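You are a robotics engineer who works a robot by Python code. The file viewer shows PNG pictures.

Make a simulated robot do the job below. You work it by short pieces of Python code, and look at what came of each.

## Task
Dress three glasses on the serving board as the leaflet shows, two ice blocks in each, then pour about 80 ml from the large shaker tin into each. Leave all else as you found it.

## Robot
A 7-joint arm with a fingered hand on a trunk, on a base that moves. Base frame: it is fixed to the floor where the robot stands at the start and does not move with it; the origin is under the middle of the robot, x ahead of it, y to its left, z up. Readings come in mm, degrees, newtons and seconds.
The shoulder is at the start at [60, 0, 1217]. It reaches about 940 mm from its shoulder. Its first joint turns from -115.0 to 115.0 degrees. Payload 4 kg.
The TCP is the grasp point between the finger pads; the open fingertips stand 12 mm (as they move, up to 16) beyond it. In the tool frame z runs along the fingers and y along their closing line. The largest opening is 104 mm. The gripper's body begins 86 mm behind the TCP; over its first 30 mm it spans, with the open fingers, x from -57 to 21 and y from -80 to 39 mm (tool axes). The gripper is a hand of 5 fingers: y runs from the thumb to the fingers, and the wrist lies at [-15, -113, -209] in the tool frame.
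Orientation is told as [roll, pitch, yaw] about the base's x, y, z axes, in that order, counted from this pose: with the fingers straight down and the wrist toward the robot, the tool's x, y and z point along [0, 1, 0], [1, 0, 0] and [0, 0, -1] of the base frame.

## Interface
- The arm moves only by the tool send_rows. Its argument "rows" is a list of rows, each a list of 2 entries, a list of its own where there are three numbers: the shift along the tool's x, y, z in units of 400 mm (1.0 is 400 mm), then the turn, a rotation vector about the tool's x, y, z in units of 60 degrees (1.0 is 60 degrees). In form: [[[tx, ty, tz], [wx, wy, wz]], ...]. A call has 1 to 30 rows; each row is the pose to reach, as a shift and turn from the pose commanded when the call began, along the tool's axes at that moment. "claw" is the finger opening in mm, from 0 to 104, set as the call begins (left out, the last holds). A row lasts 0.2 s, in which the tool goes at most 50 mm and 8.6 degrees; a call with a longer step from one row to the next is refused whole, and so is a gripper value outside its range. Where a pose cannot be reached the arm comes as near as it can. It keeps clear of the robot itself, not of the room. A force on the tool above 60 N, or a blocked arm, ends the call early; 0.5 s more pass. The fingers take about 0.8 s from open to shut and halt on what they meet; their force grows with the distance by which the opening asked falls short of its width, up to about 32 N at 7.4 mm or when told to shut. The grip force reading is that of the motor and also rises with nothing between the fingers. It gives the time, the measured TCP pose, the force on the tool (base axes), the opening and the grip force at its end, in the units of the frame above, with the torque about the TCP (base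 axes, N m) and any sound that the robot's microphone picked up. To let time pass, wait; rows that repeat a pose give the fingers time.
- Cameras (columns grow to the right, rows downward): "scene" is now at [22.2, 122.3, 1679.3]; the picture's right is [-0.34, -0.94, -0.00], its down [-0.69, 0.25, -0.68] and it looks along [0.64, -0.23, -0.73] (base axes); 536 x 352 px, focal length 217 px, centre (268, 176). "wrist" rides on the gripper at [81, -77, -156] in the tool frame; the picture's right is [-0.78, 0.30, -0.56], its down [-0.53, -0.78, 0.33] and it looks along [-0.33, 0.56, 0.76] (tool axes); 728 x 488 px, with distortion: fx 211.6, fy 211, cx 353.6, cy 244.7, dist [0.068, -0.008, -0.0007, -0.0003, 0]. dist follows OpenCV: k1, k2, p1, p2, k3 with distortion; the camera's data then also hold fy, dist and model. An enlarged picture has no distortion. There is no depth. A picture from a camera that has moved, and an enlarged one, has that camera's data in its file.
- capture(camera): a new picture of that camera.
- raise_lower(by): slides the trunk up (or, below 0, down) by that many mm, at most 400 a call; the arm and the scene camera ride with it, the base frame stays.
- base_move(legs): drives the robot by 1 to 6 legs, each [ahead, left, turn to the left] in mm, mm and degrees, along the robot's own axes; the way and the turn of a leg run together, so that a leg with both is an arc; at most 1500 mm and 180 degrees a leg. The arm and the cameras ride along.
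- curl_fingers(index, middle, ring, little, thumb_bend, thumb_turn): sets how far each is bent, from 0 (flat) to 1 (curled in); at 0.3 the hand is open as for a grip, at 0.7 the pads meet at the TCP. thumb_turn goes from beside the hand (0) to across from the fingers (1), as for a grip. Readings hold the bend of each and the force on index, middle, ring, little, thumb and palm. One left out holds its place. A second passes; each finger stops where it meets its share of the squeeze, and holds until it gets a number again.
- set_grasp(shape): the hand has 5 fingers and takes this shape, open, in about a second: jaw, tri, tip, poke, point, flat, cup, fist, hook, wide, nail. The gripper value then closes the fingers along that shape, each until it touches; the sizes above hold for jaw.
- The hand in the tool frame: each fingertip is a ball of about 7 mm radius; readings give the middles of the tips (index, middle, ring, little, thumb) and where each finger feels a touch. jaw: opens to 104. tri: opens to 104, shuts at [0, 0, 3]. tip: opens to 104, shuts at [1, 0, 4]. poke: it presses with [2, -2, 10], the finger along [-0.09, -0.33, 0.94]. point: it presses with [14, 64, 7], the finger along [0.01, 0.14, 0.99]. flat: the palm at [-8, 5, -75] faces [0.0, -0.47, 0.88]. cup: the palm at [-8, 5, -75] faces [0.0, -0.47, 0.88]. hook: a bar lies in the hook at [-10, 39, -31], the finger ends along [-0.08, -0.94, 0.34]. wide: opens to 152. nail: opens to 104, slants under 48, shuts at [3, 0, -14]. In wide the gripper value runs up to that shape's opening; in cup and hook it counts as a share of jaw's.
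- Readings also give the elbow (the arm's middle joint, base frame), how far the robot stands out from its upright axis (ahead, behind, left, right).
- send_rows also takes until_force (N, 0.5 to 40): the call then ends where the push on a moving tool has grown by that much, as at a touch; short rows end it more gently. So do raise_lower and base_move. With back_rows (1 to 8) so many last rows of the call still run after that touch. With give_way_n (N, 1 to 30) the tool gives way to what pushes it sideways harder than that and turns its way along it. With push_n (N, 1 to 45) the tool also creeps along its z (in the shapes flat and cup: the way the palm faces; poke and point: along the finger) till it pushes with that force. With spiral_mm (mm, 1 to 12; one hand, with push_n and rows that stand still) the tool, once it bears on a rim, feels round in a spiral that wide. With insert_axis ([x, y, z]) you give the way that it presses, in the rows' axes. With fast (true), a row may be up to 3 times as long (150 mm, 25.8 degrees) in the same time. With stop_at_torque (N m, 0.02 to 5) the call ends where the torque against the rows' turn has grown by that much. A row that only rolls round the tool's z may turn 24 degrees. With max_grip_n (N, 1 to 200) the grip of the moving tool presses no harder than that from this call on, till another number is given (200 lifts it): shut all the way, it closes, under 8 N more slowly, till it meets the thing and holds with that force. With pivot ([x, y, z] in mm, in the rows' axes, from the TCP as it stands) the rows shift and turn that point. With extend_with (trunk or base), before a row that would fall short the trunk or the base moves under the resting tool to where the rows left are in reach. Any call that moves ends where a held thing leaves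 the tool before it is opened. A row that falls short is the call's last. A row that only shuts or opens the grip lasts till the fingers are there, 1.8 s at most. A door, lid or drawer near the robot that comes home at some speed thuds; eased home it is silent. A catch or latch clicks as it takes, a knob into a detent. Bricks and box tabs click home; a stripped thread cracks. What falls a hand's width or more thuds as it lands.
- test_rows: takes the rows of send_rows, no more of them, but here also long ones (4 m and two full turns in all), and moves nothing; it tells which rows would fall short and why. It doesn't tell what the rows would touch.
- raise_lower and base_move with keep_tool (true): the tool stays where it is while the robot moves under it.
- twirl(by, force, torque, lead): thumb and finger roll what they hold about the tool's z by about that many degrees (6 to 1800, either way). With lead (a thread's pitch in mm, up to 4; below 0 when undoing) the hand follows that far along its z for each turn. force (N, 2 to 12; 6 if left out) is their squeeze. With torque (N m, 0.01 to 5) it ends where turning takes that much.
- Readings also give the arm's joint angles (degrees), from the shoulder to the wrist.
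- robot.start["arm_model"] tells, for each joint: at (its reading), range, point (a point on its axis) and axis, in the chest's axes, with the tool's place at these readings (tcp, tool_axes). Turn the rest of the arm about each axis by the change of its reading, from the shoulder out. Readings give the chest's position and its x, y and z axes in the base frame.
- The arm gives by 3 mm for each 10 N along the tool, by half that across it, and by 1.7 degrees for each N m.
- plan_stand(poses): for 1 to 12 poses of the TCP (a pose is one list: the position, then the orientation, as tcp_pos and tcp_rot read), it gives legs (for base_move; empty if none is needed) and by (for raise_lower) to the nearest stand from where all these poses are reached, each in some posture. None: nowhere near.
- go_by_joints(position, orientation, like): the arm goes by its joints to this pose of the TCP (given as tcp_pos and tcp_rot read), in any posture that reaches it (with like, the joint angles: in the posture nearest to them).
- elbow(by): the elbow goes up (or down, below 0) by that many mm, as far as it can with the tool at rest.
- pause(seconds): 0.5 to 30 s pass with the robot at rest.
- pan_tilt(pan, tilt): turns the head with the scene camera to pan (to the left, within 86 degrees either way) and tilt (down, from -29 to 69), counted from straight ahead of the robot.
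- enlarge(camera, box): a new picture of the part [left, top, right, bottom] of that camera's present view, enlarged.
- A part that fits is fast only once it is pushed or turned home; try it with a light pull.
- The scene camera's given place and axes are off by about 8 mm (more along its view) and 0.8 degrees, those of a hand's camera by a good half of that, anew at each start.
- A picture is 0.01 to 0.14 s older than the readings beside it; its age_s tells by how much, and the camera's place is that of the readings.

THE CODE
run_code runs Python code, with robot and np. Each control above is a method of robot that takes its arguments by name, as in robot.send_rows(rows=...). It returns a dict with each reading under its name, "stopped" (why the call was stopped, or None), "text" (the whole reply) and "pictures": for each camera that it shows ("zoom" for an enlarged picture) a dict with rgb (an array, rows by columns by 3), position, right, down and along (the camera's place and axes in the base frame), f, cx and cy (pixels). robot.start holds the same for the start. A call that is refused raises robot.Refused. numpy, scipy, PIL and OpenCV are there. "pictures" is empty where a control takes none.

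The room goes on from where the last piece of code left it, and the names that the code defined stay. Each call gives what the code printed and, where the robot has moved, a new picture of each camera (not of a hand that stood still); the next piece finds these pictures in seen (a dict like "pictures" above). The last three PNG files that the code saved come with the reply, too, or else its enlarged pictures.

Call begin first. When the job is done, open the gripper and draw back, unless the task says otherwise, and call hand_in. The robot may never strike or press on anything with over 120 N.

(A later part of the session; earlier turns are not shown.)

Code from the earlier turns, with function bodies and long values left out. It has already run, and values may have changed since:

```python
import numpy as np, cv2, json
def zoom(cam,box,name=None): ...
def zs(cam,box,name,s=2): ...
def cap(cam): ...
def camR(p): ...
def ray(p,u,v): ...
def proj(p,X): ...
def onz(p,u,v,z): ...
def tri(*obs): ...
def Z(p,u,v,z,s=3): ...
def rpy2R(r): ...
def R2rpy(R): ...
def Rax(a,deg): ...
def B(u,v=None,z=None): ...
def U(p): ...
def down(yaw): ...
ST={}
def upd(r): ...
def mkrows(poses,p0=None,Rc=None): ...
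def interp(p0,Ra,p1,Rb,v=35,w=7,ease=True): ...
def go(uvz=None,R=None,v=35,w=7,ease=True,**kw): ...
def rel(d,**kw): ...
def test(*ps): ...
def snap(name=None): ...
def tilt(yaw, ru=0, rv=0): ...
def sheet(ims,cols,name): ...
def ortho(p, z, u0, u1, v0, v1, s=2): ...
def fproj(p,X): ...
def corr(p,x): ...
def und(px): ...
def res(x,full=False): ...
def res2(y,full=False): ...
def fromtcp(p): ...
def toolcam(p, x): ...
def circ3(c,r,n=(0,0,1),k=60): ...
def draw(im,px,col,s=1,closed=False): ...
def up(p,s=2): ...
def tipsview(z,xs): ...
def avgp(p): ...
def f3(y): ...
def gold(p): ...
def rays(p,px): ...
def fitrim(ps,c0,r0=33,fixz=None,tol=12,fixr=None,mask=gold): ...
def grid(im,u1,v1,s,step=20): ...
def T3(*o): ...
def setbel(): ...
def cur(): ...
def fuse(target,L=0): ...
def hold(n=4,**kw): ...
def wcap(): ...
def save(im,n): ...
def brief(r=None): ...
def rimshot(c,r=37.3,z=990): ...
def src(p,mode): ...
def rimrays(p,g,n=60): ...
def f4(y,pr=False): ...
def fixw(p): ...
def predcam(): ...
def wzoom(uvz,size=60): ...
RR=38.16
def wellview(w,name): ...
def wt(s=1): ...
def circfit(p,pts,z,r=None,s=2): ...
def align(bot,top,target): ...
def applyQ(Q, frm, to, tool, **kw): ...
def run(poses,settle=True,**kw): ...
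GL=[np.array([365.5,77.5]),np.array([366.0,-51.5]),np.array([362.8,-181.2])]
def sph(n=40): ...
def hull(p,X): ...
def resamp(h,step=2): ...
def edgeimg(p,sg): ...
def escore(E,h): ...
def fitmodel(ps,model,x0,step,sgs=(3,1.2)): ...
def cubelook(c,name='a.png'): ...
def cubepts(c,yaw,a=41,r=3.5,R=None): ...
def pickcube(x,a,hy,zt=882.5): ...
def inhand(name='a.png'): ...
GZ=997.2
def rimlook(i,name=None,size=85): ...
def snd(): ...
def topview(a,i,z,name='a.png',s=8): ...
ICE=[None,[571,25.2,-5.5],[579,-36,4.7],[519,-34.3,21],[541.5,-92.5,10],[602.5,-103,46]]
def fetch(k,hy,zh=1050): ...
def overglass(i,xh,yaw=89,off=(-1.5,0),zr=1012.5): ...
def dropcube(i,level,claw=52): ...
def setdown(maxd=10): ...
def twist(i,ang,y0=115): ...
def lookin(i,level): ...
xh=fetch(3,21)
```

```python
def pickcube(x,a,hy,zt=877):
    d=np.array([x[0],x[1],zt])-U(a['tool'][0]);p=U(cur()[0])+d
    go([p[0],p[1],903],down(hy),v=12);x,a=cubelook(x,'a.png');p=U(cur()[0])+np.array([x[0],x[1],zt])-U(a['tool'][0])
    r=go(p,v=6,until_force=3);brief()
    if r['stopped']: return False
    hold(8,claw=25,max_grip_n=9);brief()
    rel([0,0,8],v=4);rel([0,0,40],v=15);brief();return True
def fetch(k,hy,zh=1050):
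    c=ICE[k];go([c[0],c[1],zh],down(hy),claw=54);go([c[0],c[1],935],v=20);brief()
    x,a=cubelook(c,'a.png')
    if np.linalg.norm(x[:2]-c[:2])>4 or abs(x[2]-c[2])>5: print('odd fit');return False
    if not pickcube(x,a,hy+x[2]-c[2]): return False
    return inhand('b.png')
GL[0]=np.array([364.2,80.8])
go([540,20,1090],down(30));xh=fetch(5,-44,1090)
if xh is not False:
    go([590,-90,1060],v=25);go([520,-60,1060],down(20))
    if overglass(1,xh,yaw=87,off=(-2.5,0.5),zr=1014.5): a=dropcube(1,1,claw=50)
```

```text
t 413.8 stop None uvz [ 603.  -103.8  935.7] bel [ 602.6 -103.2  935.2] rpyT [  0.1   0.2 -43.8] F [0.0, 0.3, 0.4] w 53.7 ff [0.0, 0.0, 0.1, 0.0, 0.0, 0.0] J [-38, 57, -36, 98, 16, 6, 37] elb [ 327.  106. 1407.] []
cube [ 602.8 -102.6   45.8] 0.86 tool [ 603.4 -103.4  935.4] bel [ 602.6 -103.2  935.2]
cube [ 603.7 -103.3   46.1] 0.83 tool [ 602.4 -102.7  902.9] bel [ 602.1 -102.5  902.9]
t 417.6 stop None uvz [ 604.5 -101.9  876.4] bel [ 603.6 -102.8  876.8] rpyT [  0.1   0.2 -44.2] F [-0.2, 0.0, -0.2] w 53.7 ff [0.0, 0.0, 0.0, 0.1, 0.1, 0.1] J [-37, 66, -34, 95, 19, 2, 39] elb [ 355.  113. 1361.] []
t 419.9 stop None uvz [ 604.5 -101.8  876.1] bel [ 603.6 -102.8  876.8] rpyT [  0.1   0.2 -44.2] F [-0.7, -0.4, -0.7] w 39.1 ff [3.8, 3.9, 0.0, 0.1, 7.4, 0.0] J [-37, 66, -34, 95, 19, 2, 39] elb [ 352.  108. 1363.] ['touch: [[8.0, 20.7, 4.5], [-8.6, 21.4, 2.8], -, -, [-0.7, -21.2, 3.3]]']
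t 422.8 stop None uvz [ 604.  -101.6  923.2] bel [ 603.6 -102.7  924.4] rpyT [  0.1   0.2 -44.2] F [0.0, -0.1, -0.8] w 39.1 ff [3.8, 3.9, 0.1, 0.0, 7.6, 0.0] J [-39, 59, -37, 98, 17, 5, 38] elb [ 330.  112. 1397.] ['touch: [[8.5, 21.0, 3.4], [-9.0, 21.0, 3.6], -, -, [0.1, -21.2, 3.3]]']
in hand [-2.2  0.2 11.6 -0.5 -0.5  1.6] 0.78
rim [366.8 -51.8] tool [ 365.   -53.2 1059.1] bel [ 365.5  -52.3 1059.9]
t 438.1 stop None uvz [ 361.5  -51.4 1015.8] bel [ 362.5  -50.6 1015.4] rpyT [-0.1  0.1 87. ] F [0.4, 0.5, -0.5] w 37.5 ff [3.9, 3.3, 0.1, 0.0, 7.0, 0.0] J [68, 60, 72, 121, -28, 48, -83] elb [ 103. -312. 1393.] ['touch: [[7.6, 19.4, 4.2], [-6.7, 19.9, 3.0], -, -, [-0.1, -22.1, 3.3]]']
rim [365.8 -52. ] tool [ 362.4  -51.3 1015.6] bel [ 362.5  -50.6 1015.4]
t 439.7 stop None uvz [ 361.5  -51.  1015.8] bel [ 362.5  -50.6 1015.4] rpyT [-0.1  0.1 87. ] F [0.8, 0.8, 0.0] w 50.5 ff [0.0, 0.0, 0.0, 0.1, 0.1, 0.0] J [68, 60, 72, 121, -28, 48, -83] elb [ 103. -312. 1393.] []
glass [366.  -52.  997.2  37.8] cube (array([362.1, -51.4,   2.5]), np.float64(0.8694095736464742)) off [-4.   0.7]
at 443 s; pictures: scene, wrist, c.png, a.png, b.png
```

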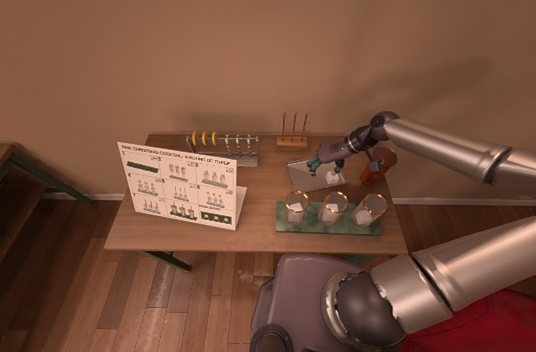

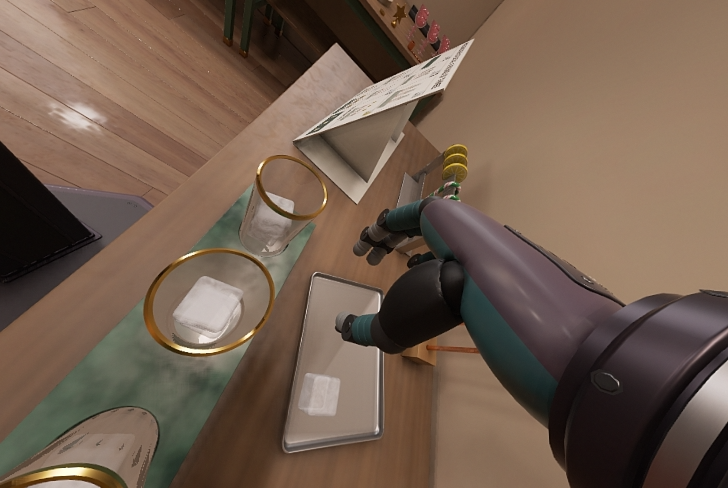

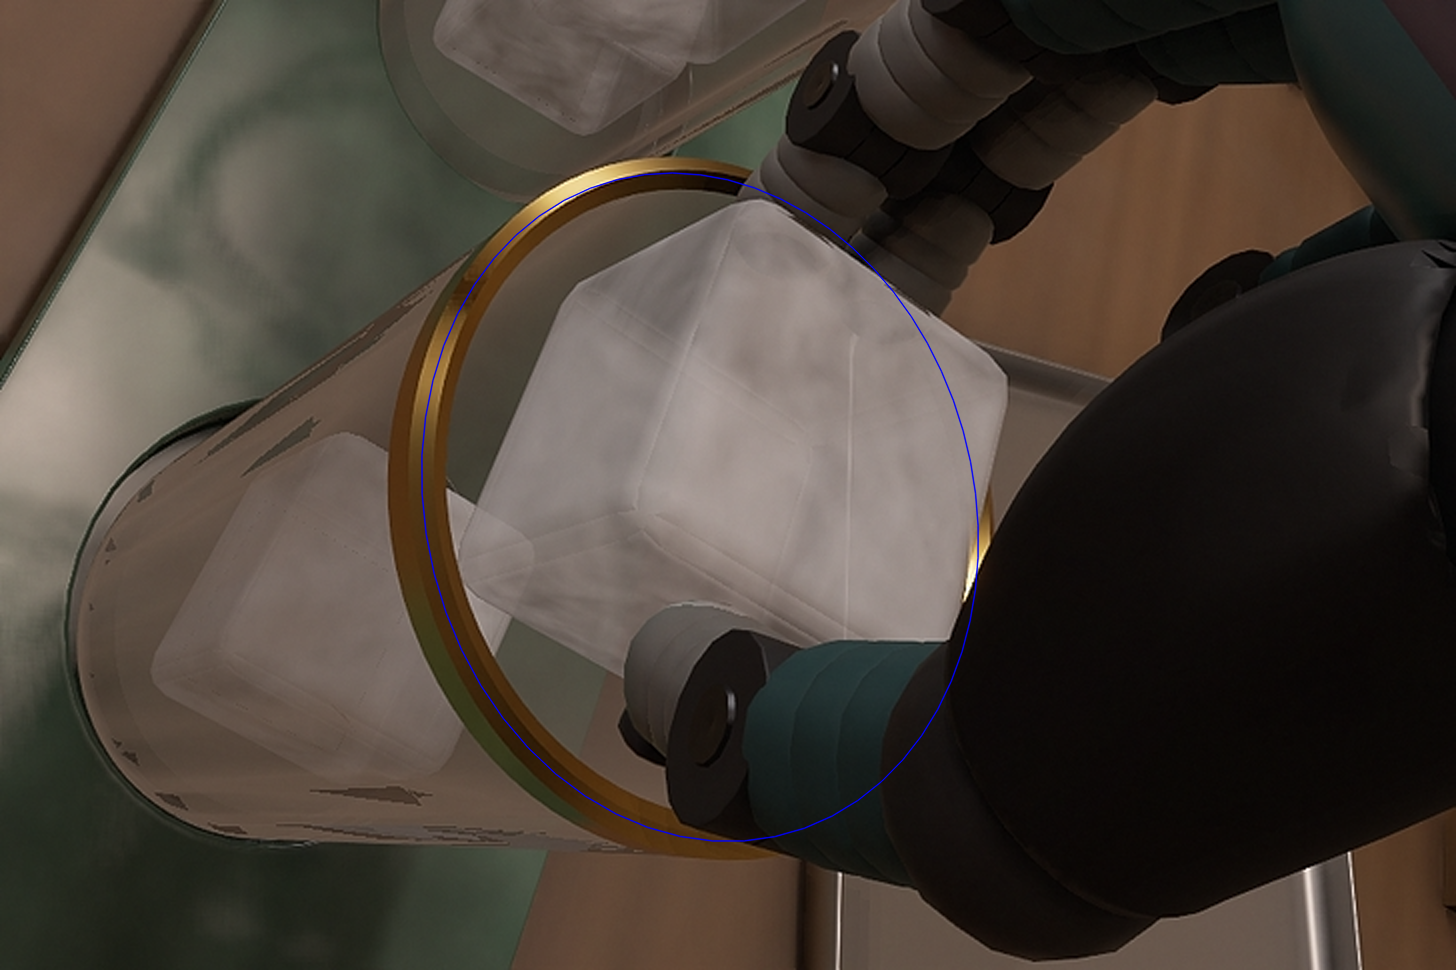

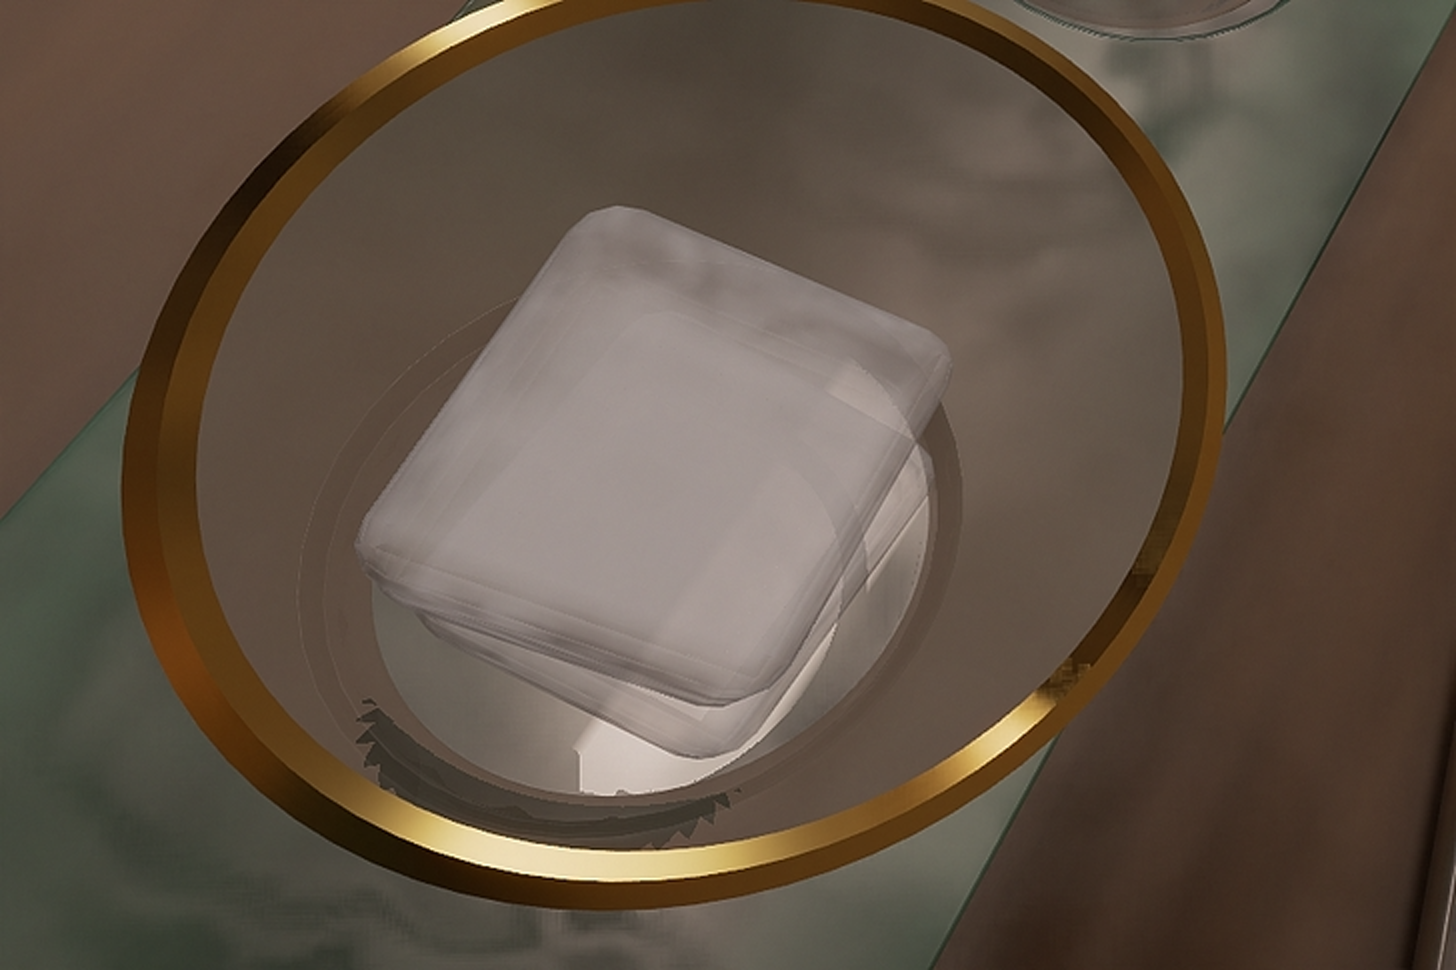

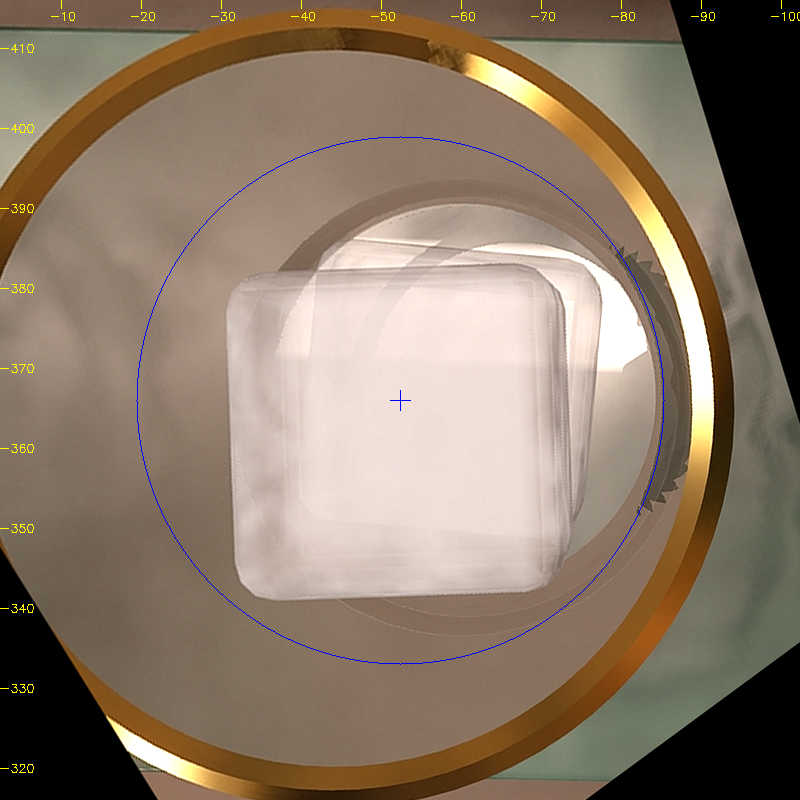

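```python
xh=fetch(4,10,1060)
if xh is not False:
    if overglass(2,xh,yaw=89,off=(-1.5,0),zr=1014.5): a=dropcube(2,1,claw=50)
```

```text
t 450.8 stop None uvz [540.4 -93.3 933.8] bel [541.3 -92.7 934.8] rpyT [-0.1 -0.1 10.3] F [-0.6, -0.7, -0.2] w 53.5 ff [0.0, 0.0, 0.0, 0.0, 0.0, 0.0] J [24, 49, 26, 111, -12, -9, -24] elb [ 267. -178. 1448.] []
cube [542.2 -93.7  10.2] 0.9 tool [541.  -92.9 933.9] bel [541.3 -92.7 934.8]
cube [542.3 -93.2   9.8] 0.87 tool [542.7 -93.8 903. ] bel [542.6 -93.6 902.9]
t 454.4 stop None uvz [542.6 -92.  875.9] bel [542.3 -92.8 876.7] rpyT [-0.1 -0.1 10.3] F [-0.1, 0.2, 0.2] w 53.5 ff [0.0, 0.0, 0.1, 0.1, 0.0, 0.0] J [22, 58, 22, 108, -14, -15, -25] elb [ 300. -189. 1407.] []
t 456.6 stop None uvz [542.6 -91.9 875.7] bel [542.3 -92.8 876.7] rpyT [-0.1 -0.1 10.3] F [0.1, -0.5, 0.1] w 37.8 ff [3.5, 4.0, 0.0, 0.0, 7.5, 0.0] J [22, 58, 22, 108, -14, -15, -25] elb [ 299. -189. 1403.] ['touch: [[9.4, 21.0, 4.0], [-8.9, 21.3, 3.9], -, -, [0.1, -20.8, 3.3]]']
t 459.5 stop None uvz [543.5 -93.6 924.7] bel [542.5 -92.8 924.7] rpyT [ 0.  -0.1 10.3] F [-0.4, -0.8, 0.0] w 37.8 ff [3.7, 3.8, 0.0, 0.1, 7.5, 0.0] J [24, 51, 25, 110, -13, -10, -23] elb [ 273. -181. 1443.] ['touch: [[9.7, 20.9, 4.2], [-8.6, 21.1, 4.0], -, -, [0.1, -20.7, 2.9]]']
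in hand [-1.7  0.1 12.4  1.2  0.1  0.2] 0.8
rim [ 362.9 -181.3] tool [ 362.4 -181.5 1060.9] bel [ 362.2 -181.4 1060.2]
t 471.0 stop None uvz [ 357.7 -179.3 1013.7] bel [ 359.2 -180.9 1013.8] rpyT [ 0.4 -0.2 88.7] F [-0.6, 0.5, -0.5] w 38.1 ff [3.8, 3.4, 0.0, 0.1, 7.2, 0.1] J [77, 66, 71, 106, -30, 67, -98] elb [  50. -336. 1361.] ['touch: [[8.6, 21.2, 4.0], [-8.3, 19.8, 2.7], -, -, [-0.3, -21.8, 3.8]]']
rim [ 362.5 -181.6] tool [ 358.5 -180.2 1013.2] bel [ 359.2 -180.9 1013.8]
t 472.5 stop None uvz [ 357.6 -179.3 1014. ] bel [ 359.2 -180.9 1013.8] rpyT [ 0.4 -0.2 88.7] F [0.6, -0.4, 0.2] w 50.0 ff [0.0, 0.1, 0.0, 0.1, 0.0, 0.1] J [77, 66, 71, 106, -30, 67, -98] elb [  50. -336. 1361.] []
glass [ 361.1 -181.4  997.2   38. ] cube (array([ 359.5, -184.4,   -4.7]), np.float64(0.806019560039037)) off [-1.6 -2.9]
at 476 s; pictures: scene, wrist, c.png, a.png, b.png
```

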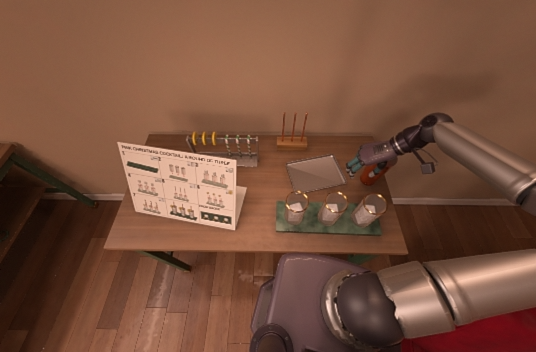

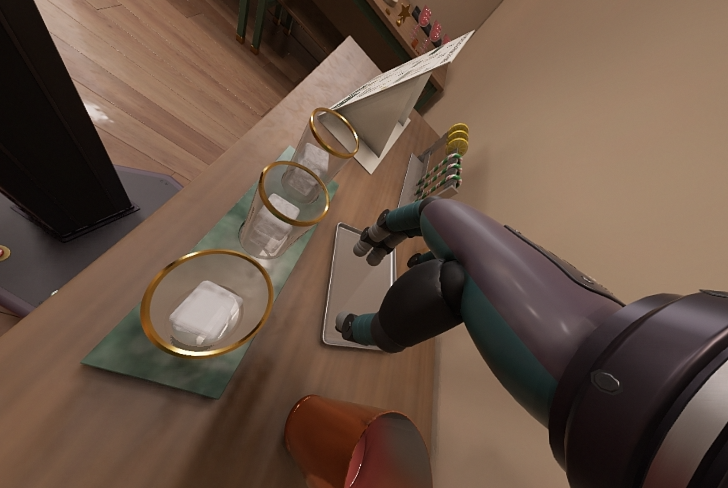

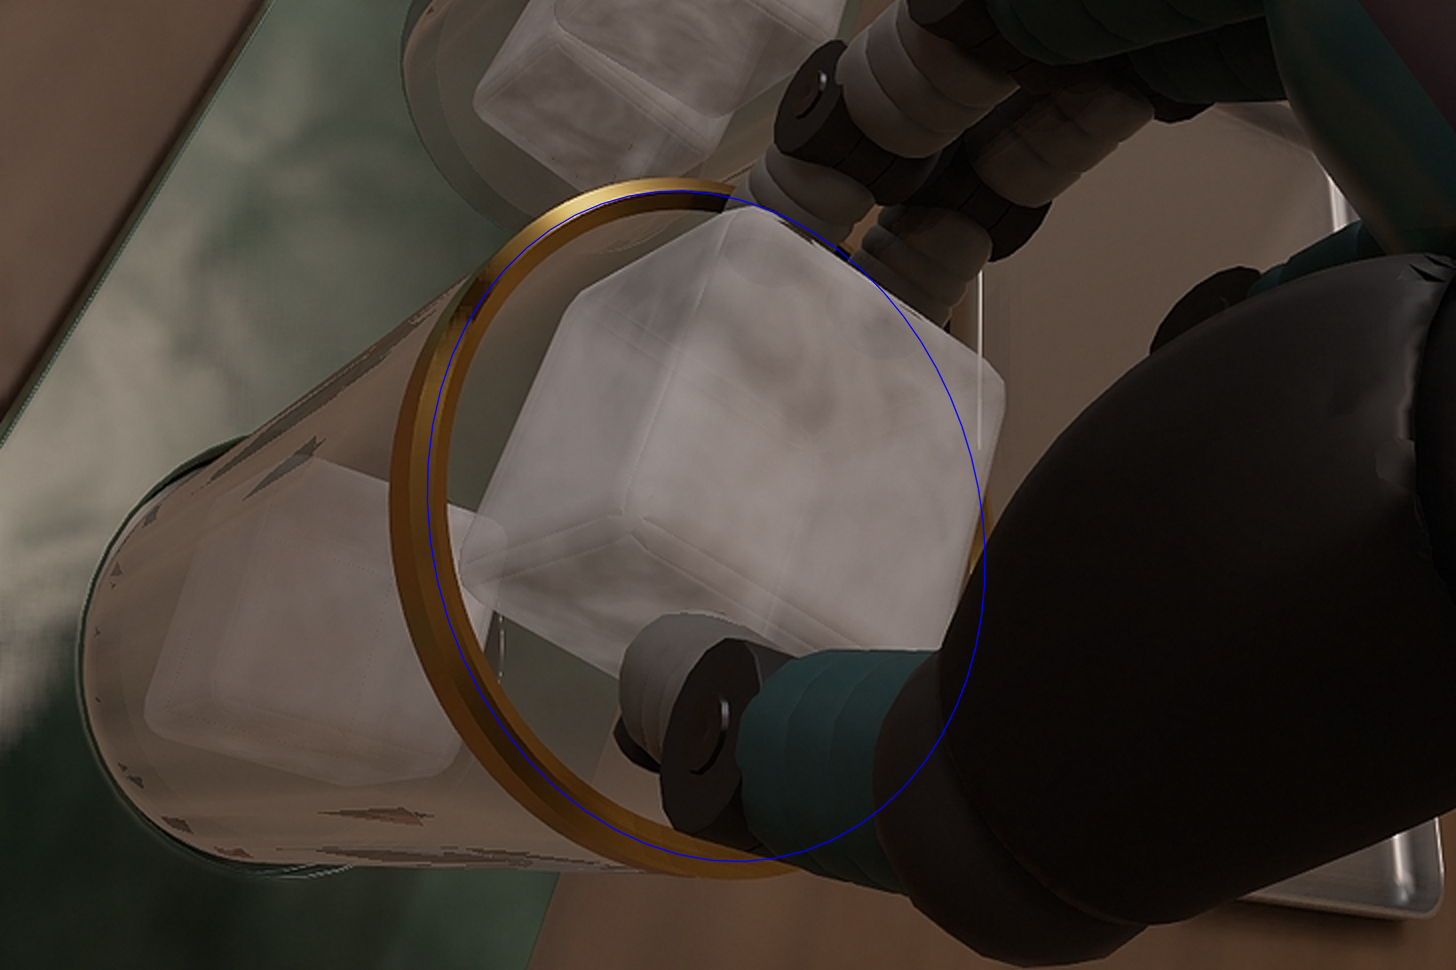

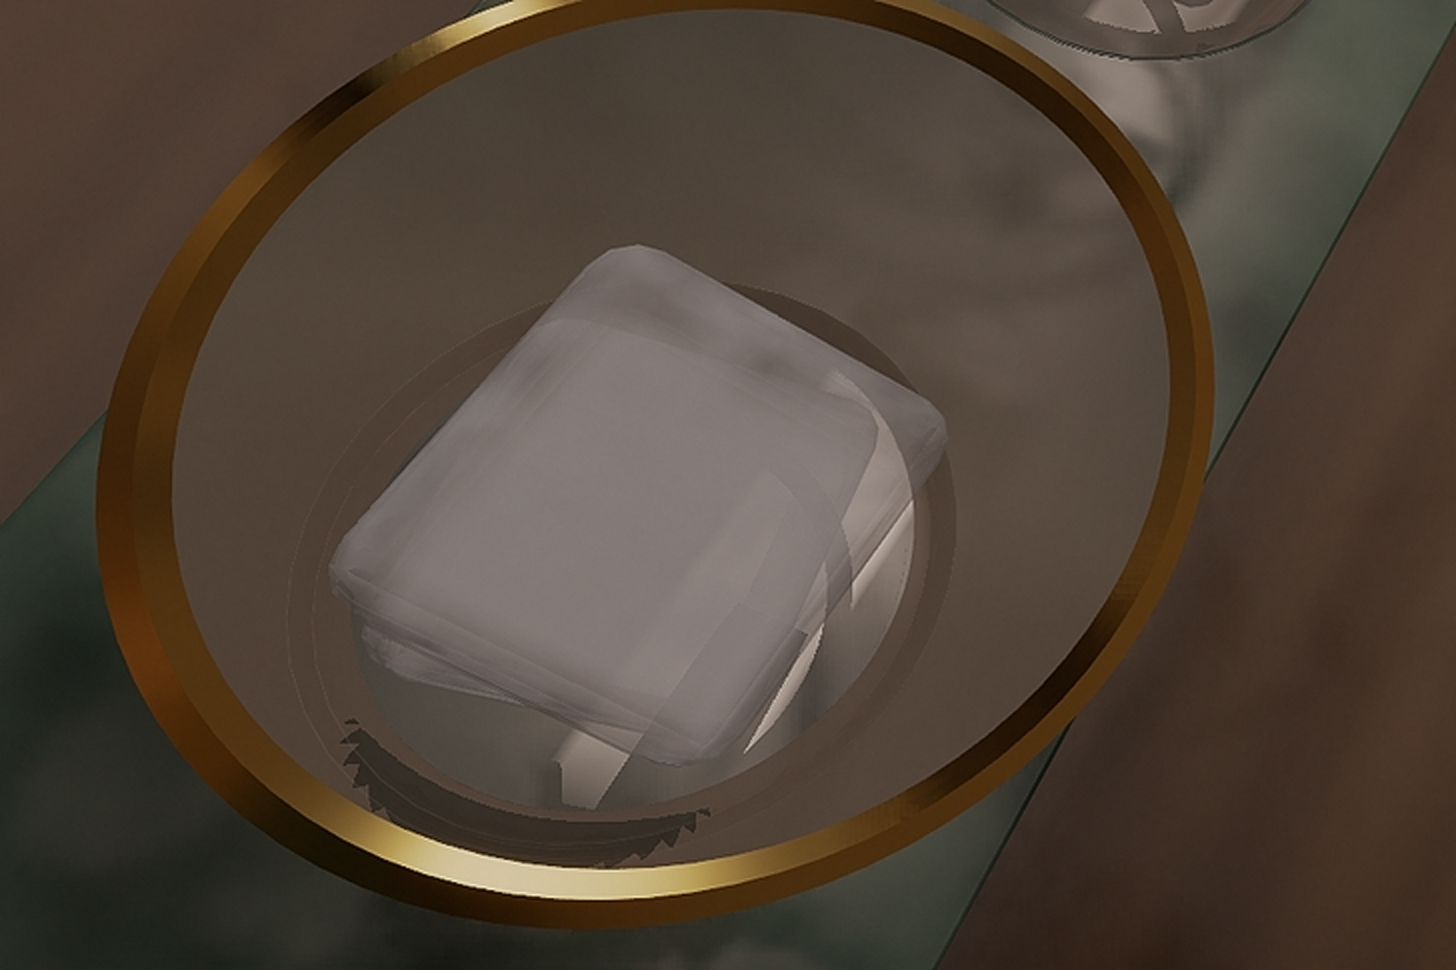

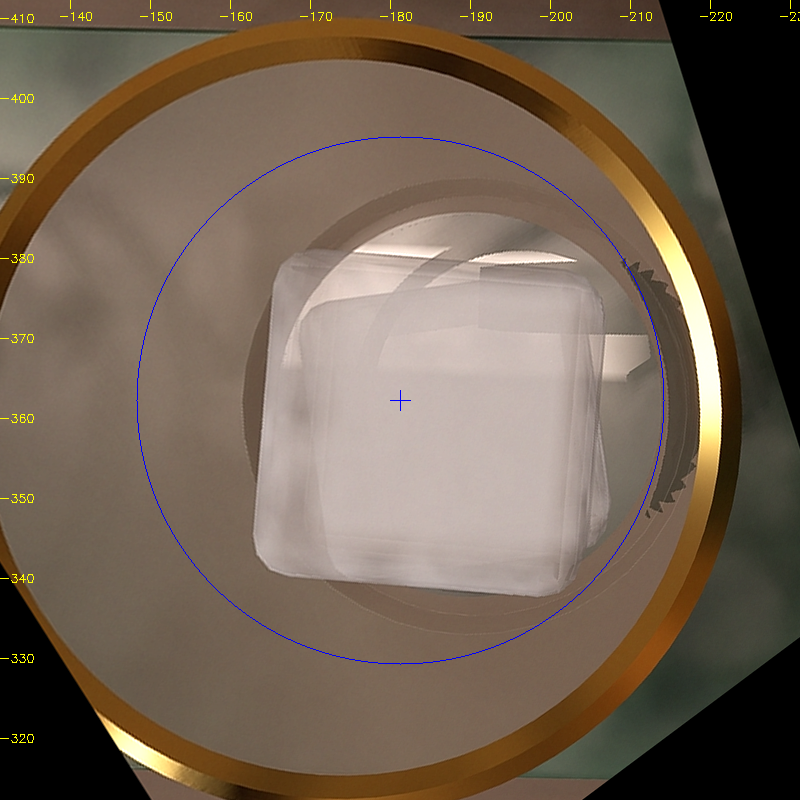

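```python
GL[2]=np.array([362.0,-181.3]);GL[1]=np.array([366.0,-52.0])
go([500,-80,1110],down(50));upd(robot.set_grasp(shape='tip'));hold(5,claw=30)
go([640,0,1100],down(40));brief();s1=wzoom([728,70,990],150);save(up(s1),'a.png')
go([690,40,1090],down(-10));brief();s2=wzoom([728,60,990],130);save(up(s2),'b.png')
```

```text
t 485.7 stop None uvz [ 643.1    0.  1101. ] bel [ 640.7    0.  1100.2] rpyT [ 0.1 -0.  40.3] F [0.0, 1.0, -0.7] w 30.5 ff [0.0, 0.1, 0.0, 0.0, 0.0, 0.0] J [28, 50, 55, 85, -22, 34, -34] elb [ 260. -197. 1443.] []
t 489.1 stop None uvz [ 690.6   39.2 1092. ] bel [ 690.1   39.8 1090.4] rpyT [ -0.1   0.  -10.1] F [-0.5, -1.1, 0.0] w 30.5 ff [0.0, 0.1, 0.0, 0.0, 0.1, 0.0] J [-20, 40, 1, 83, -26, 24, 37] elb [ 280.    9. 1488.] []
at 489 s; pictures: scene, wrist, a.png, b.png
```

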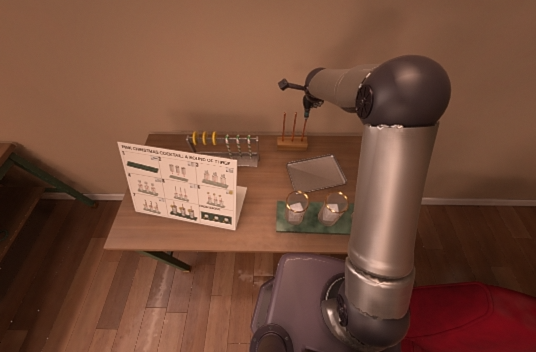

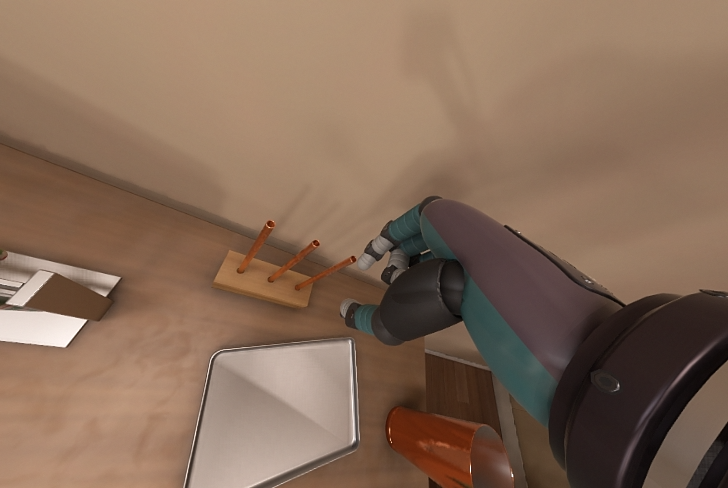

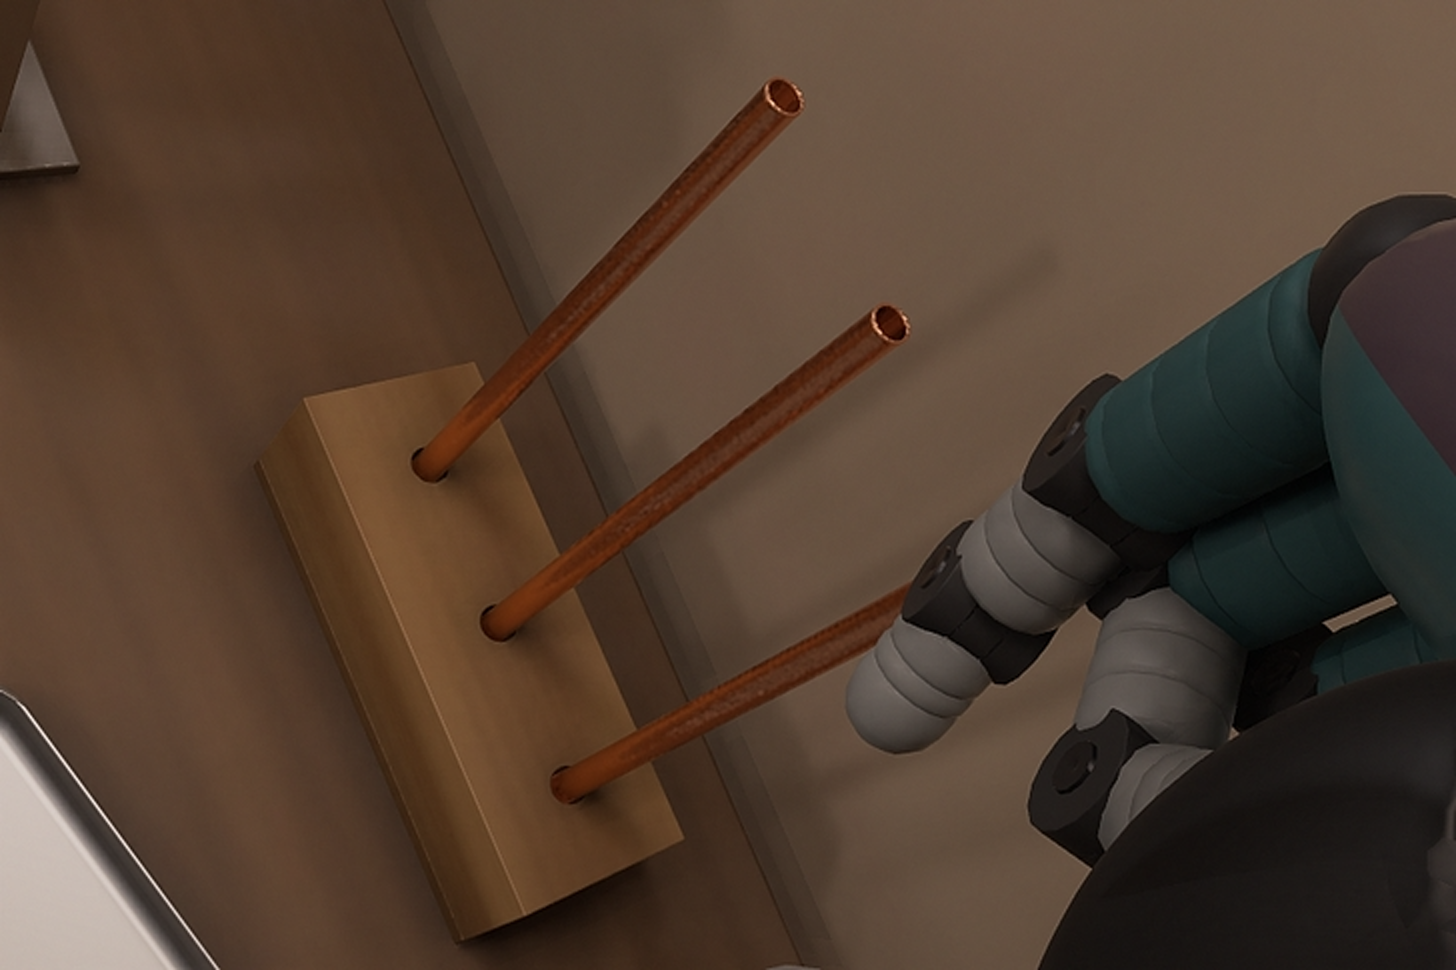

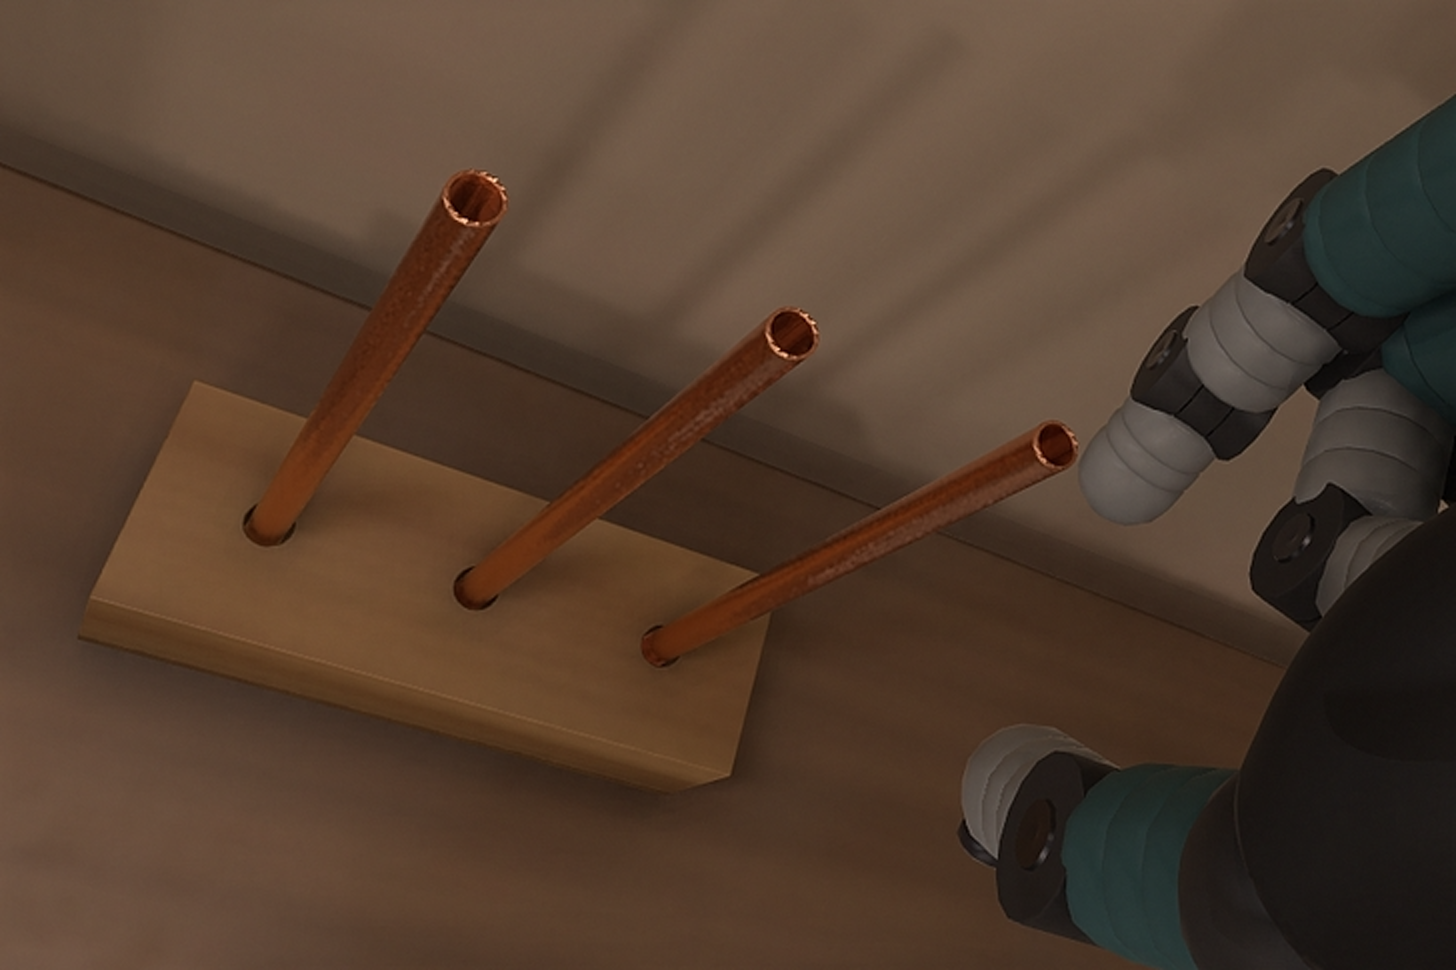

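```python
def px(u,v,s=2): return (u+.5)/s-.5,(v+.5)/s-.5
def T2(*o,s=2):
    X,e=tri(*[(p,*px(u,v,s)) for p,u,v in o]);return U(X),e.round(2)
def O2(p,u,v,z,s=2): return U(onz(p,*px(u,v,s),z))
print(T2((s1,784,97),(s2,475,198)),T2((s1,890,324),(s2,793,334)))
print(T2((s1,430,465),(s2,269,525)),T2((s1,498,622),(s2,476,588)),T2((s1,568,784),(s2,660,646)))
print('blk',T2((s1,476,362),(s2,194,381)),T2((s1,305,398),(s2,90,598)),T2((s1,256,464),(s2,78,638)))
print('table back edge',O2(s1,383,0,845),O2(s1,800,960,845),O2(s2,0,166,845),O2(s2,1280,668,845))
print('s3',O2(s2,1055,447,1053),np.linalg.norm(O2(s2,442,198,1053)-O2(s2,508,198,1053)))
go([728,28,1085],down(0),v=15);upd(robot.pause(seconds=.5));brief();s3=wzoom([728,28,1045],70);save(up(s3),'a.png')
```

```text
(array([ 727.5,  119.6, 1055. ]), array([0.2, 0.2])) (array([ 727.7,   74.3, 1055.5]), array([0.3, 0.3]))
(array([726.8, 118.9, 885.8]), array([0.1, 0.1])) (array([727.5,  74.3, 886. ]), array([0.4, 0.4])) (array([728.1,  29.6, 885.8]), array([0.3, 0.3]))
blk (array([751.3, 143.9, 885.8]), array([0., 0.])) (array([702. , 143.3, 885.6]), array([0.1, 0.1])) (array([702. , 143.1, 842.9]), array([0.1, 0.1]))
table back edge [796.7 282.3 845. ] [798.1 -42.1 845. ] [798.7 201.6 845. ] [ 799.8 -196.5  845. ]
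s3 [ 729.7   27.6 1053. ] 8.30675793244207
t 491.7 stop None uvz [ 727.3   28.6 1085.1] bel [ 727.9   28.1 1085. ] rpyT [0.1 0.  0.2] F [-0.3, -0.2, -0.3] w 30.5 ff [0.0, 0.0, 0.0, 0.1, 0.0, 0.1] J [-9, 46, 13, 74, -24, 25, 19] elb [ 309.  -39. 1465.] []
at 492 s; pictures: scene, wrist, a.png
```

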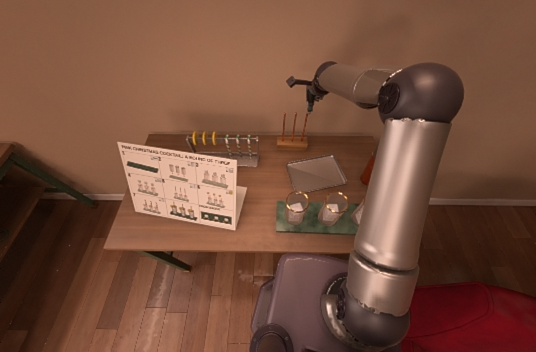

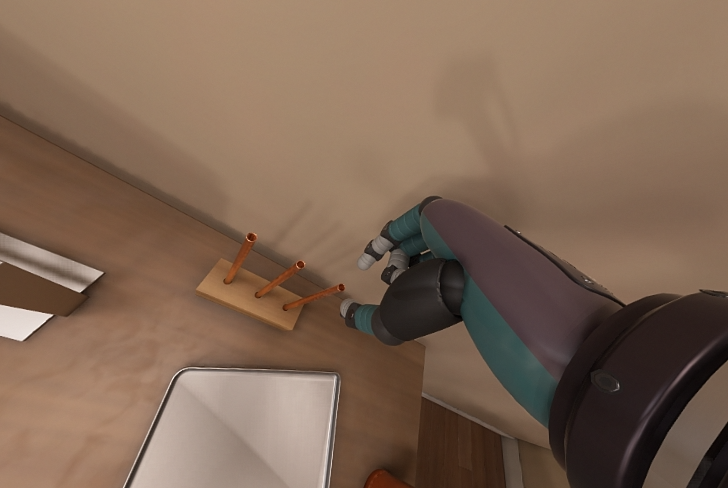

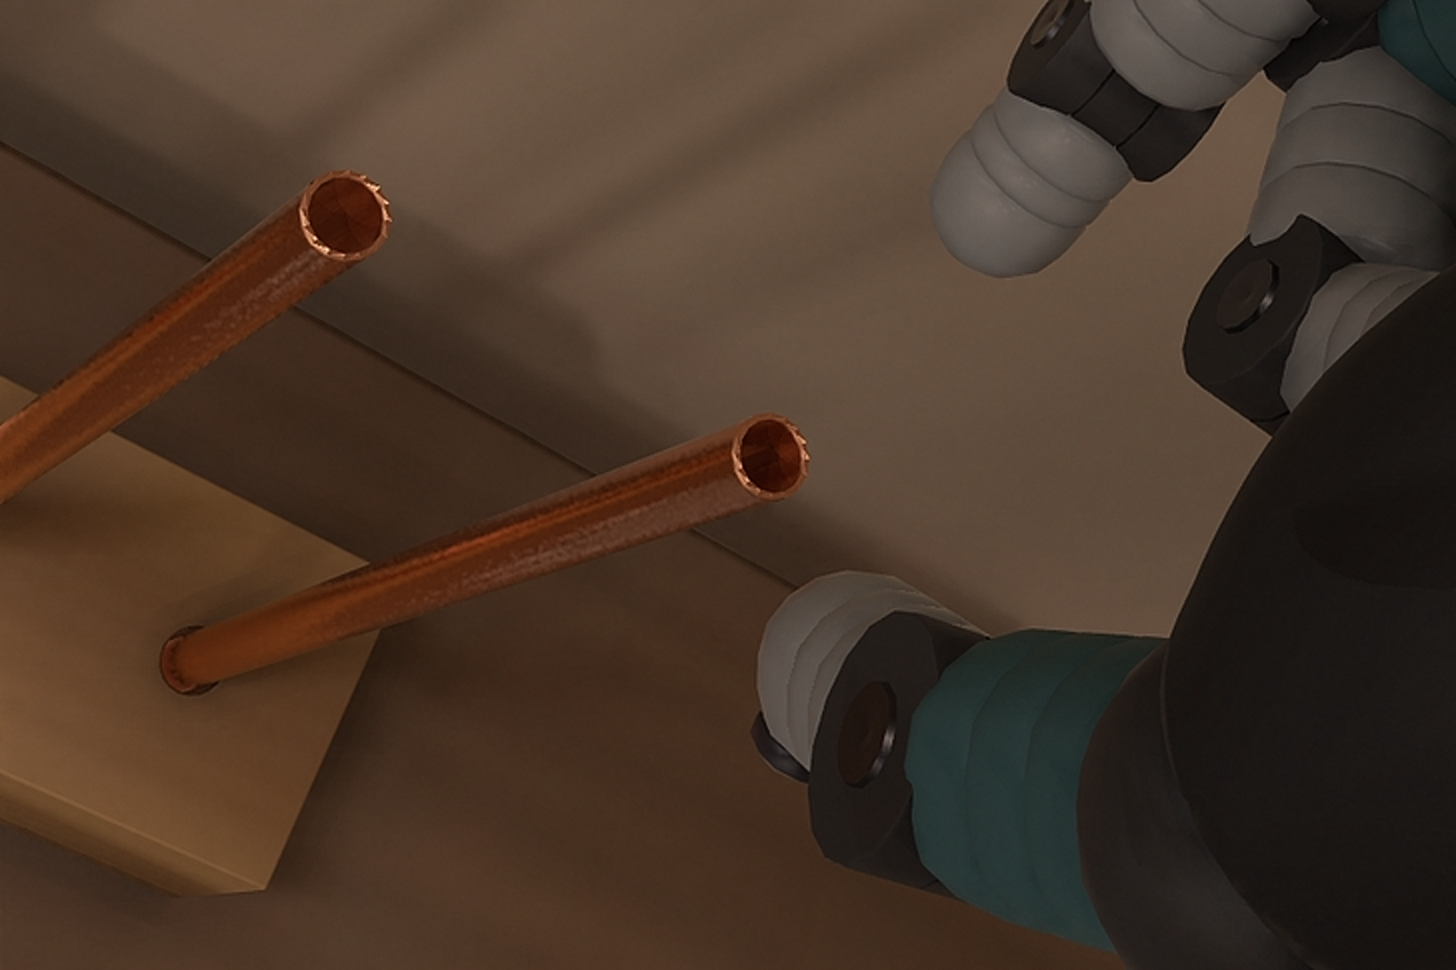

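```python
STR=[np.array([727.3,119.5]),np.array([727.7,74.4]),np.array([728.3,29.4])];SZ=1055.3
def cyl(a,b,r=4):
    a=np.array(a,float);b=np.array(b,float);return B(np.r_[circ3(a,r,b-a,24),circ3(b,r,b-a,24)])
def strawlook(k,name='a.png'):
    a=wzoom([*STR[k],1030],70);m=lambda x:cyl([x[0],x[1],SZ],[x[2],x[3],886])
    x,sc=fitmodel([a],m,[*STR[k],*STR[k]],[1,1,1,1],sgs=(5,2.5,1.2));im=up(a);draw(im,hull(a,m(x)),(0,255,0),2,True)
    t,R=a['tool'];print('straw',x,round(sc,2),'top in tool',R.T@(B(x[0],x[1],SZ)-t));save(im,name);return x,a
print(O2(s3,771,457,SZ),U(s3['tool'][0]))
x,a=strawlook(2)
p=U(cur()[0])+np.array([x[0],x[1]-0.4,1047])-U(a['tool'][0]);go(p,v=8,until_force=2,claw=26);upd(robot.pause(seconds=.5));brief();print(ST['fingertips'])
x,a=strawlook(2,'b.png')
```

```text
[ 728.3   29.7 1055.3] [ 727.4   28.6 1085. ]
straw [728.6  29.5 727.6  30.5] 0.94 top in tool [ 0.9  1.3 29.7]
t 495.0 stop None uvz [ 727.8   27.9 1047.5] bel [ 728.9   28.5 1047. ] rpyT [0.1 0.  0.2] F [0.1, 0.6, -0.5] w 23.4 ff [0.0, 0.0, 0.1, 0.1, 0.0, 0.0] J [-10, 49, 11, 75, -25, 21, 21] elb [ 321.  -35. 1449.] []
[[-0.2, 21.3, 4.1], [-9.3, -3.9, -47.5], [-25.2, -7.7, -55.1], [-36.3, -7.6, -61.2], [0.3, -21.2, 2.9]]
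straw [728.3  29.4 727.1  30.8] 0.96 top in tool [ 1.   0.2 -8.1]
at 495 s; pictures: scene, wrist, a.png, b.png
```

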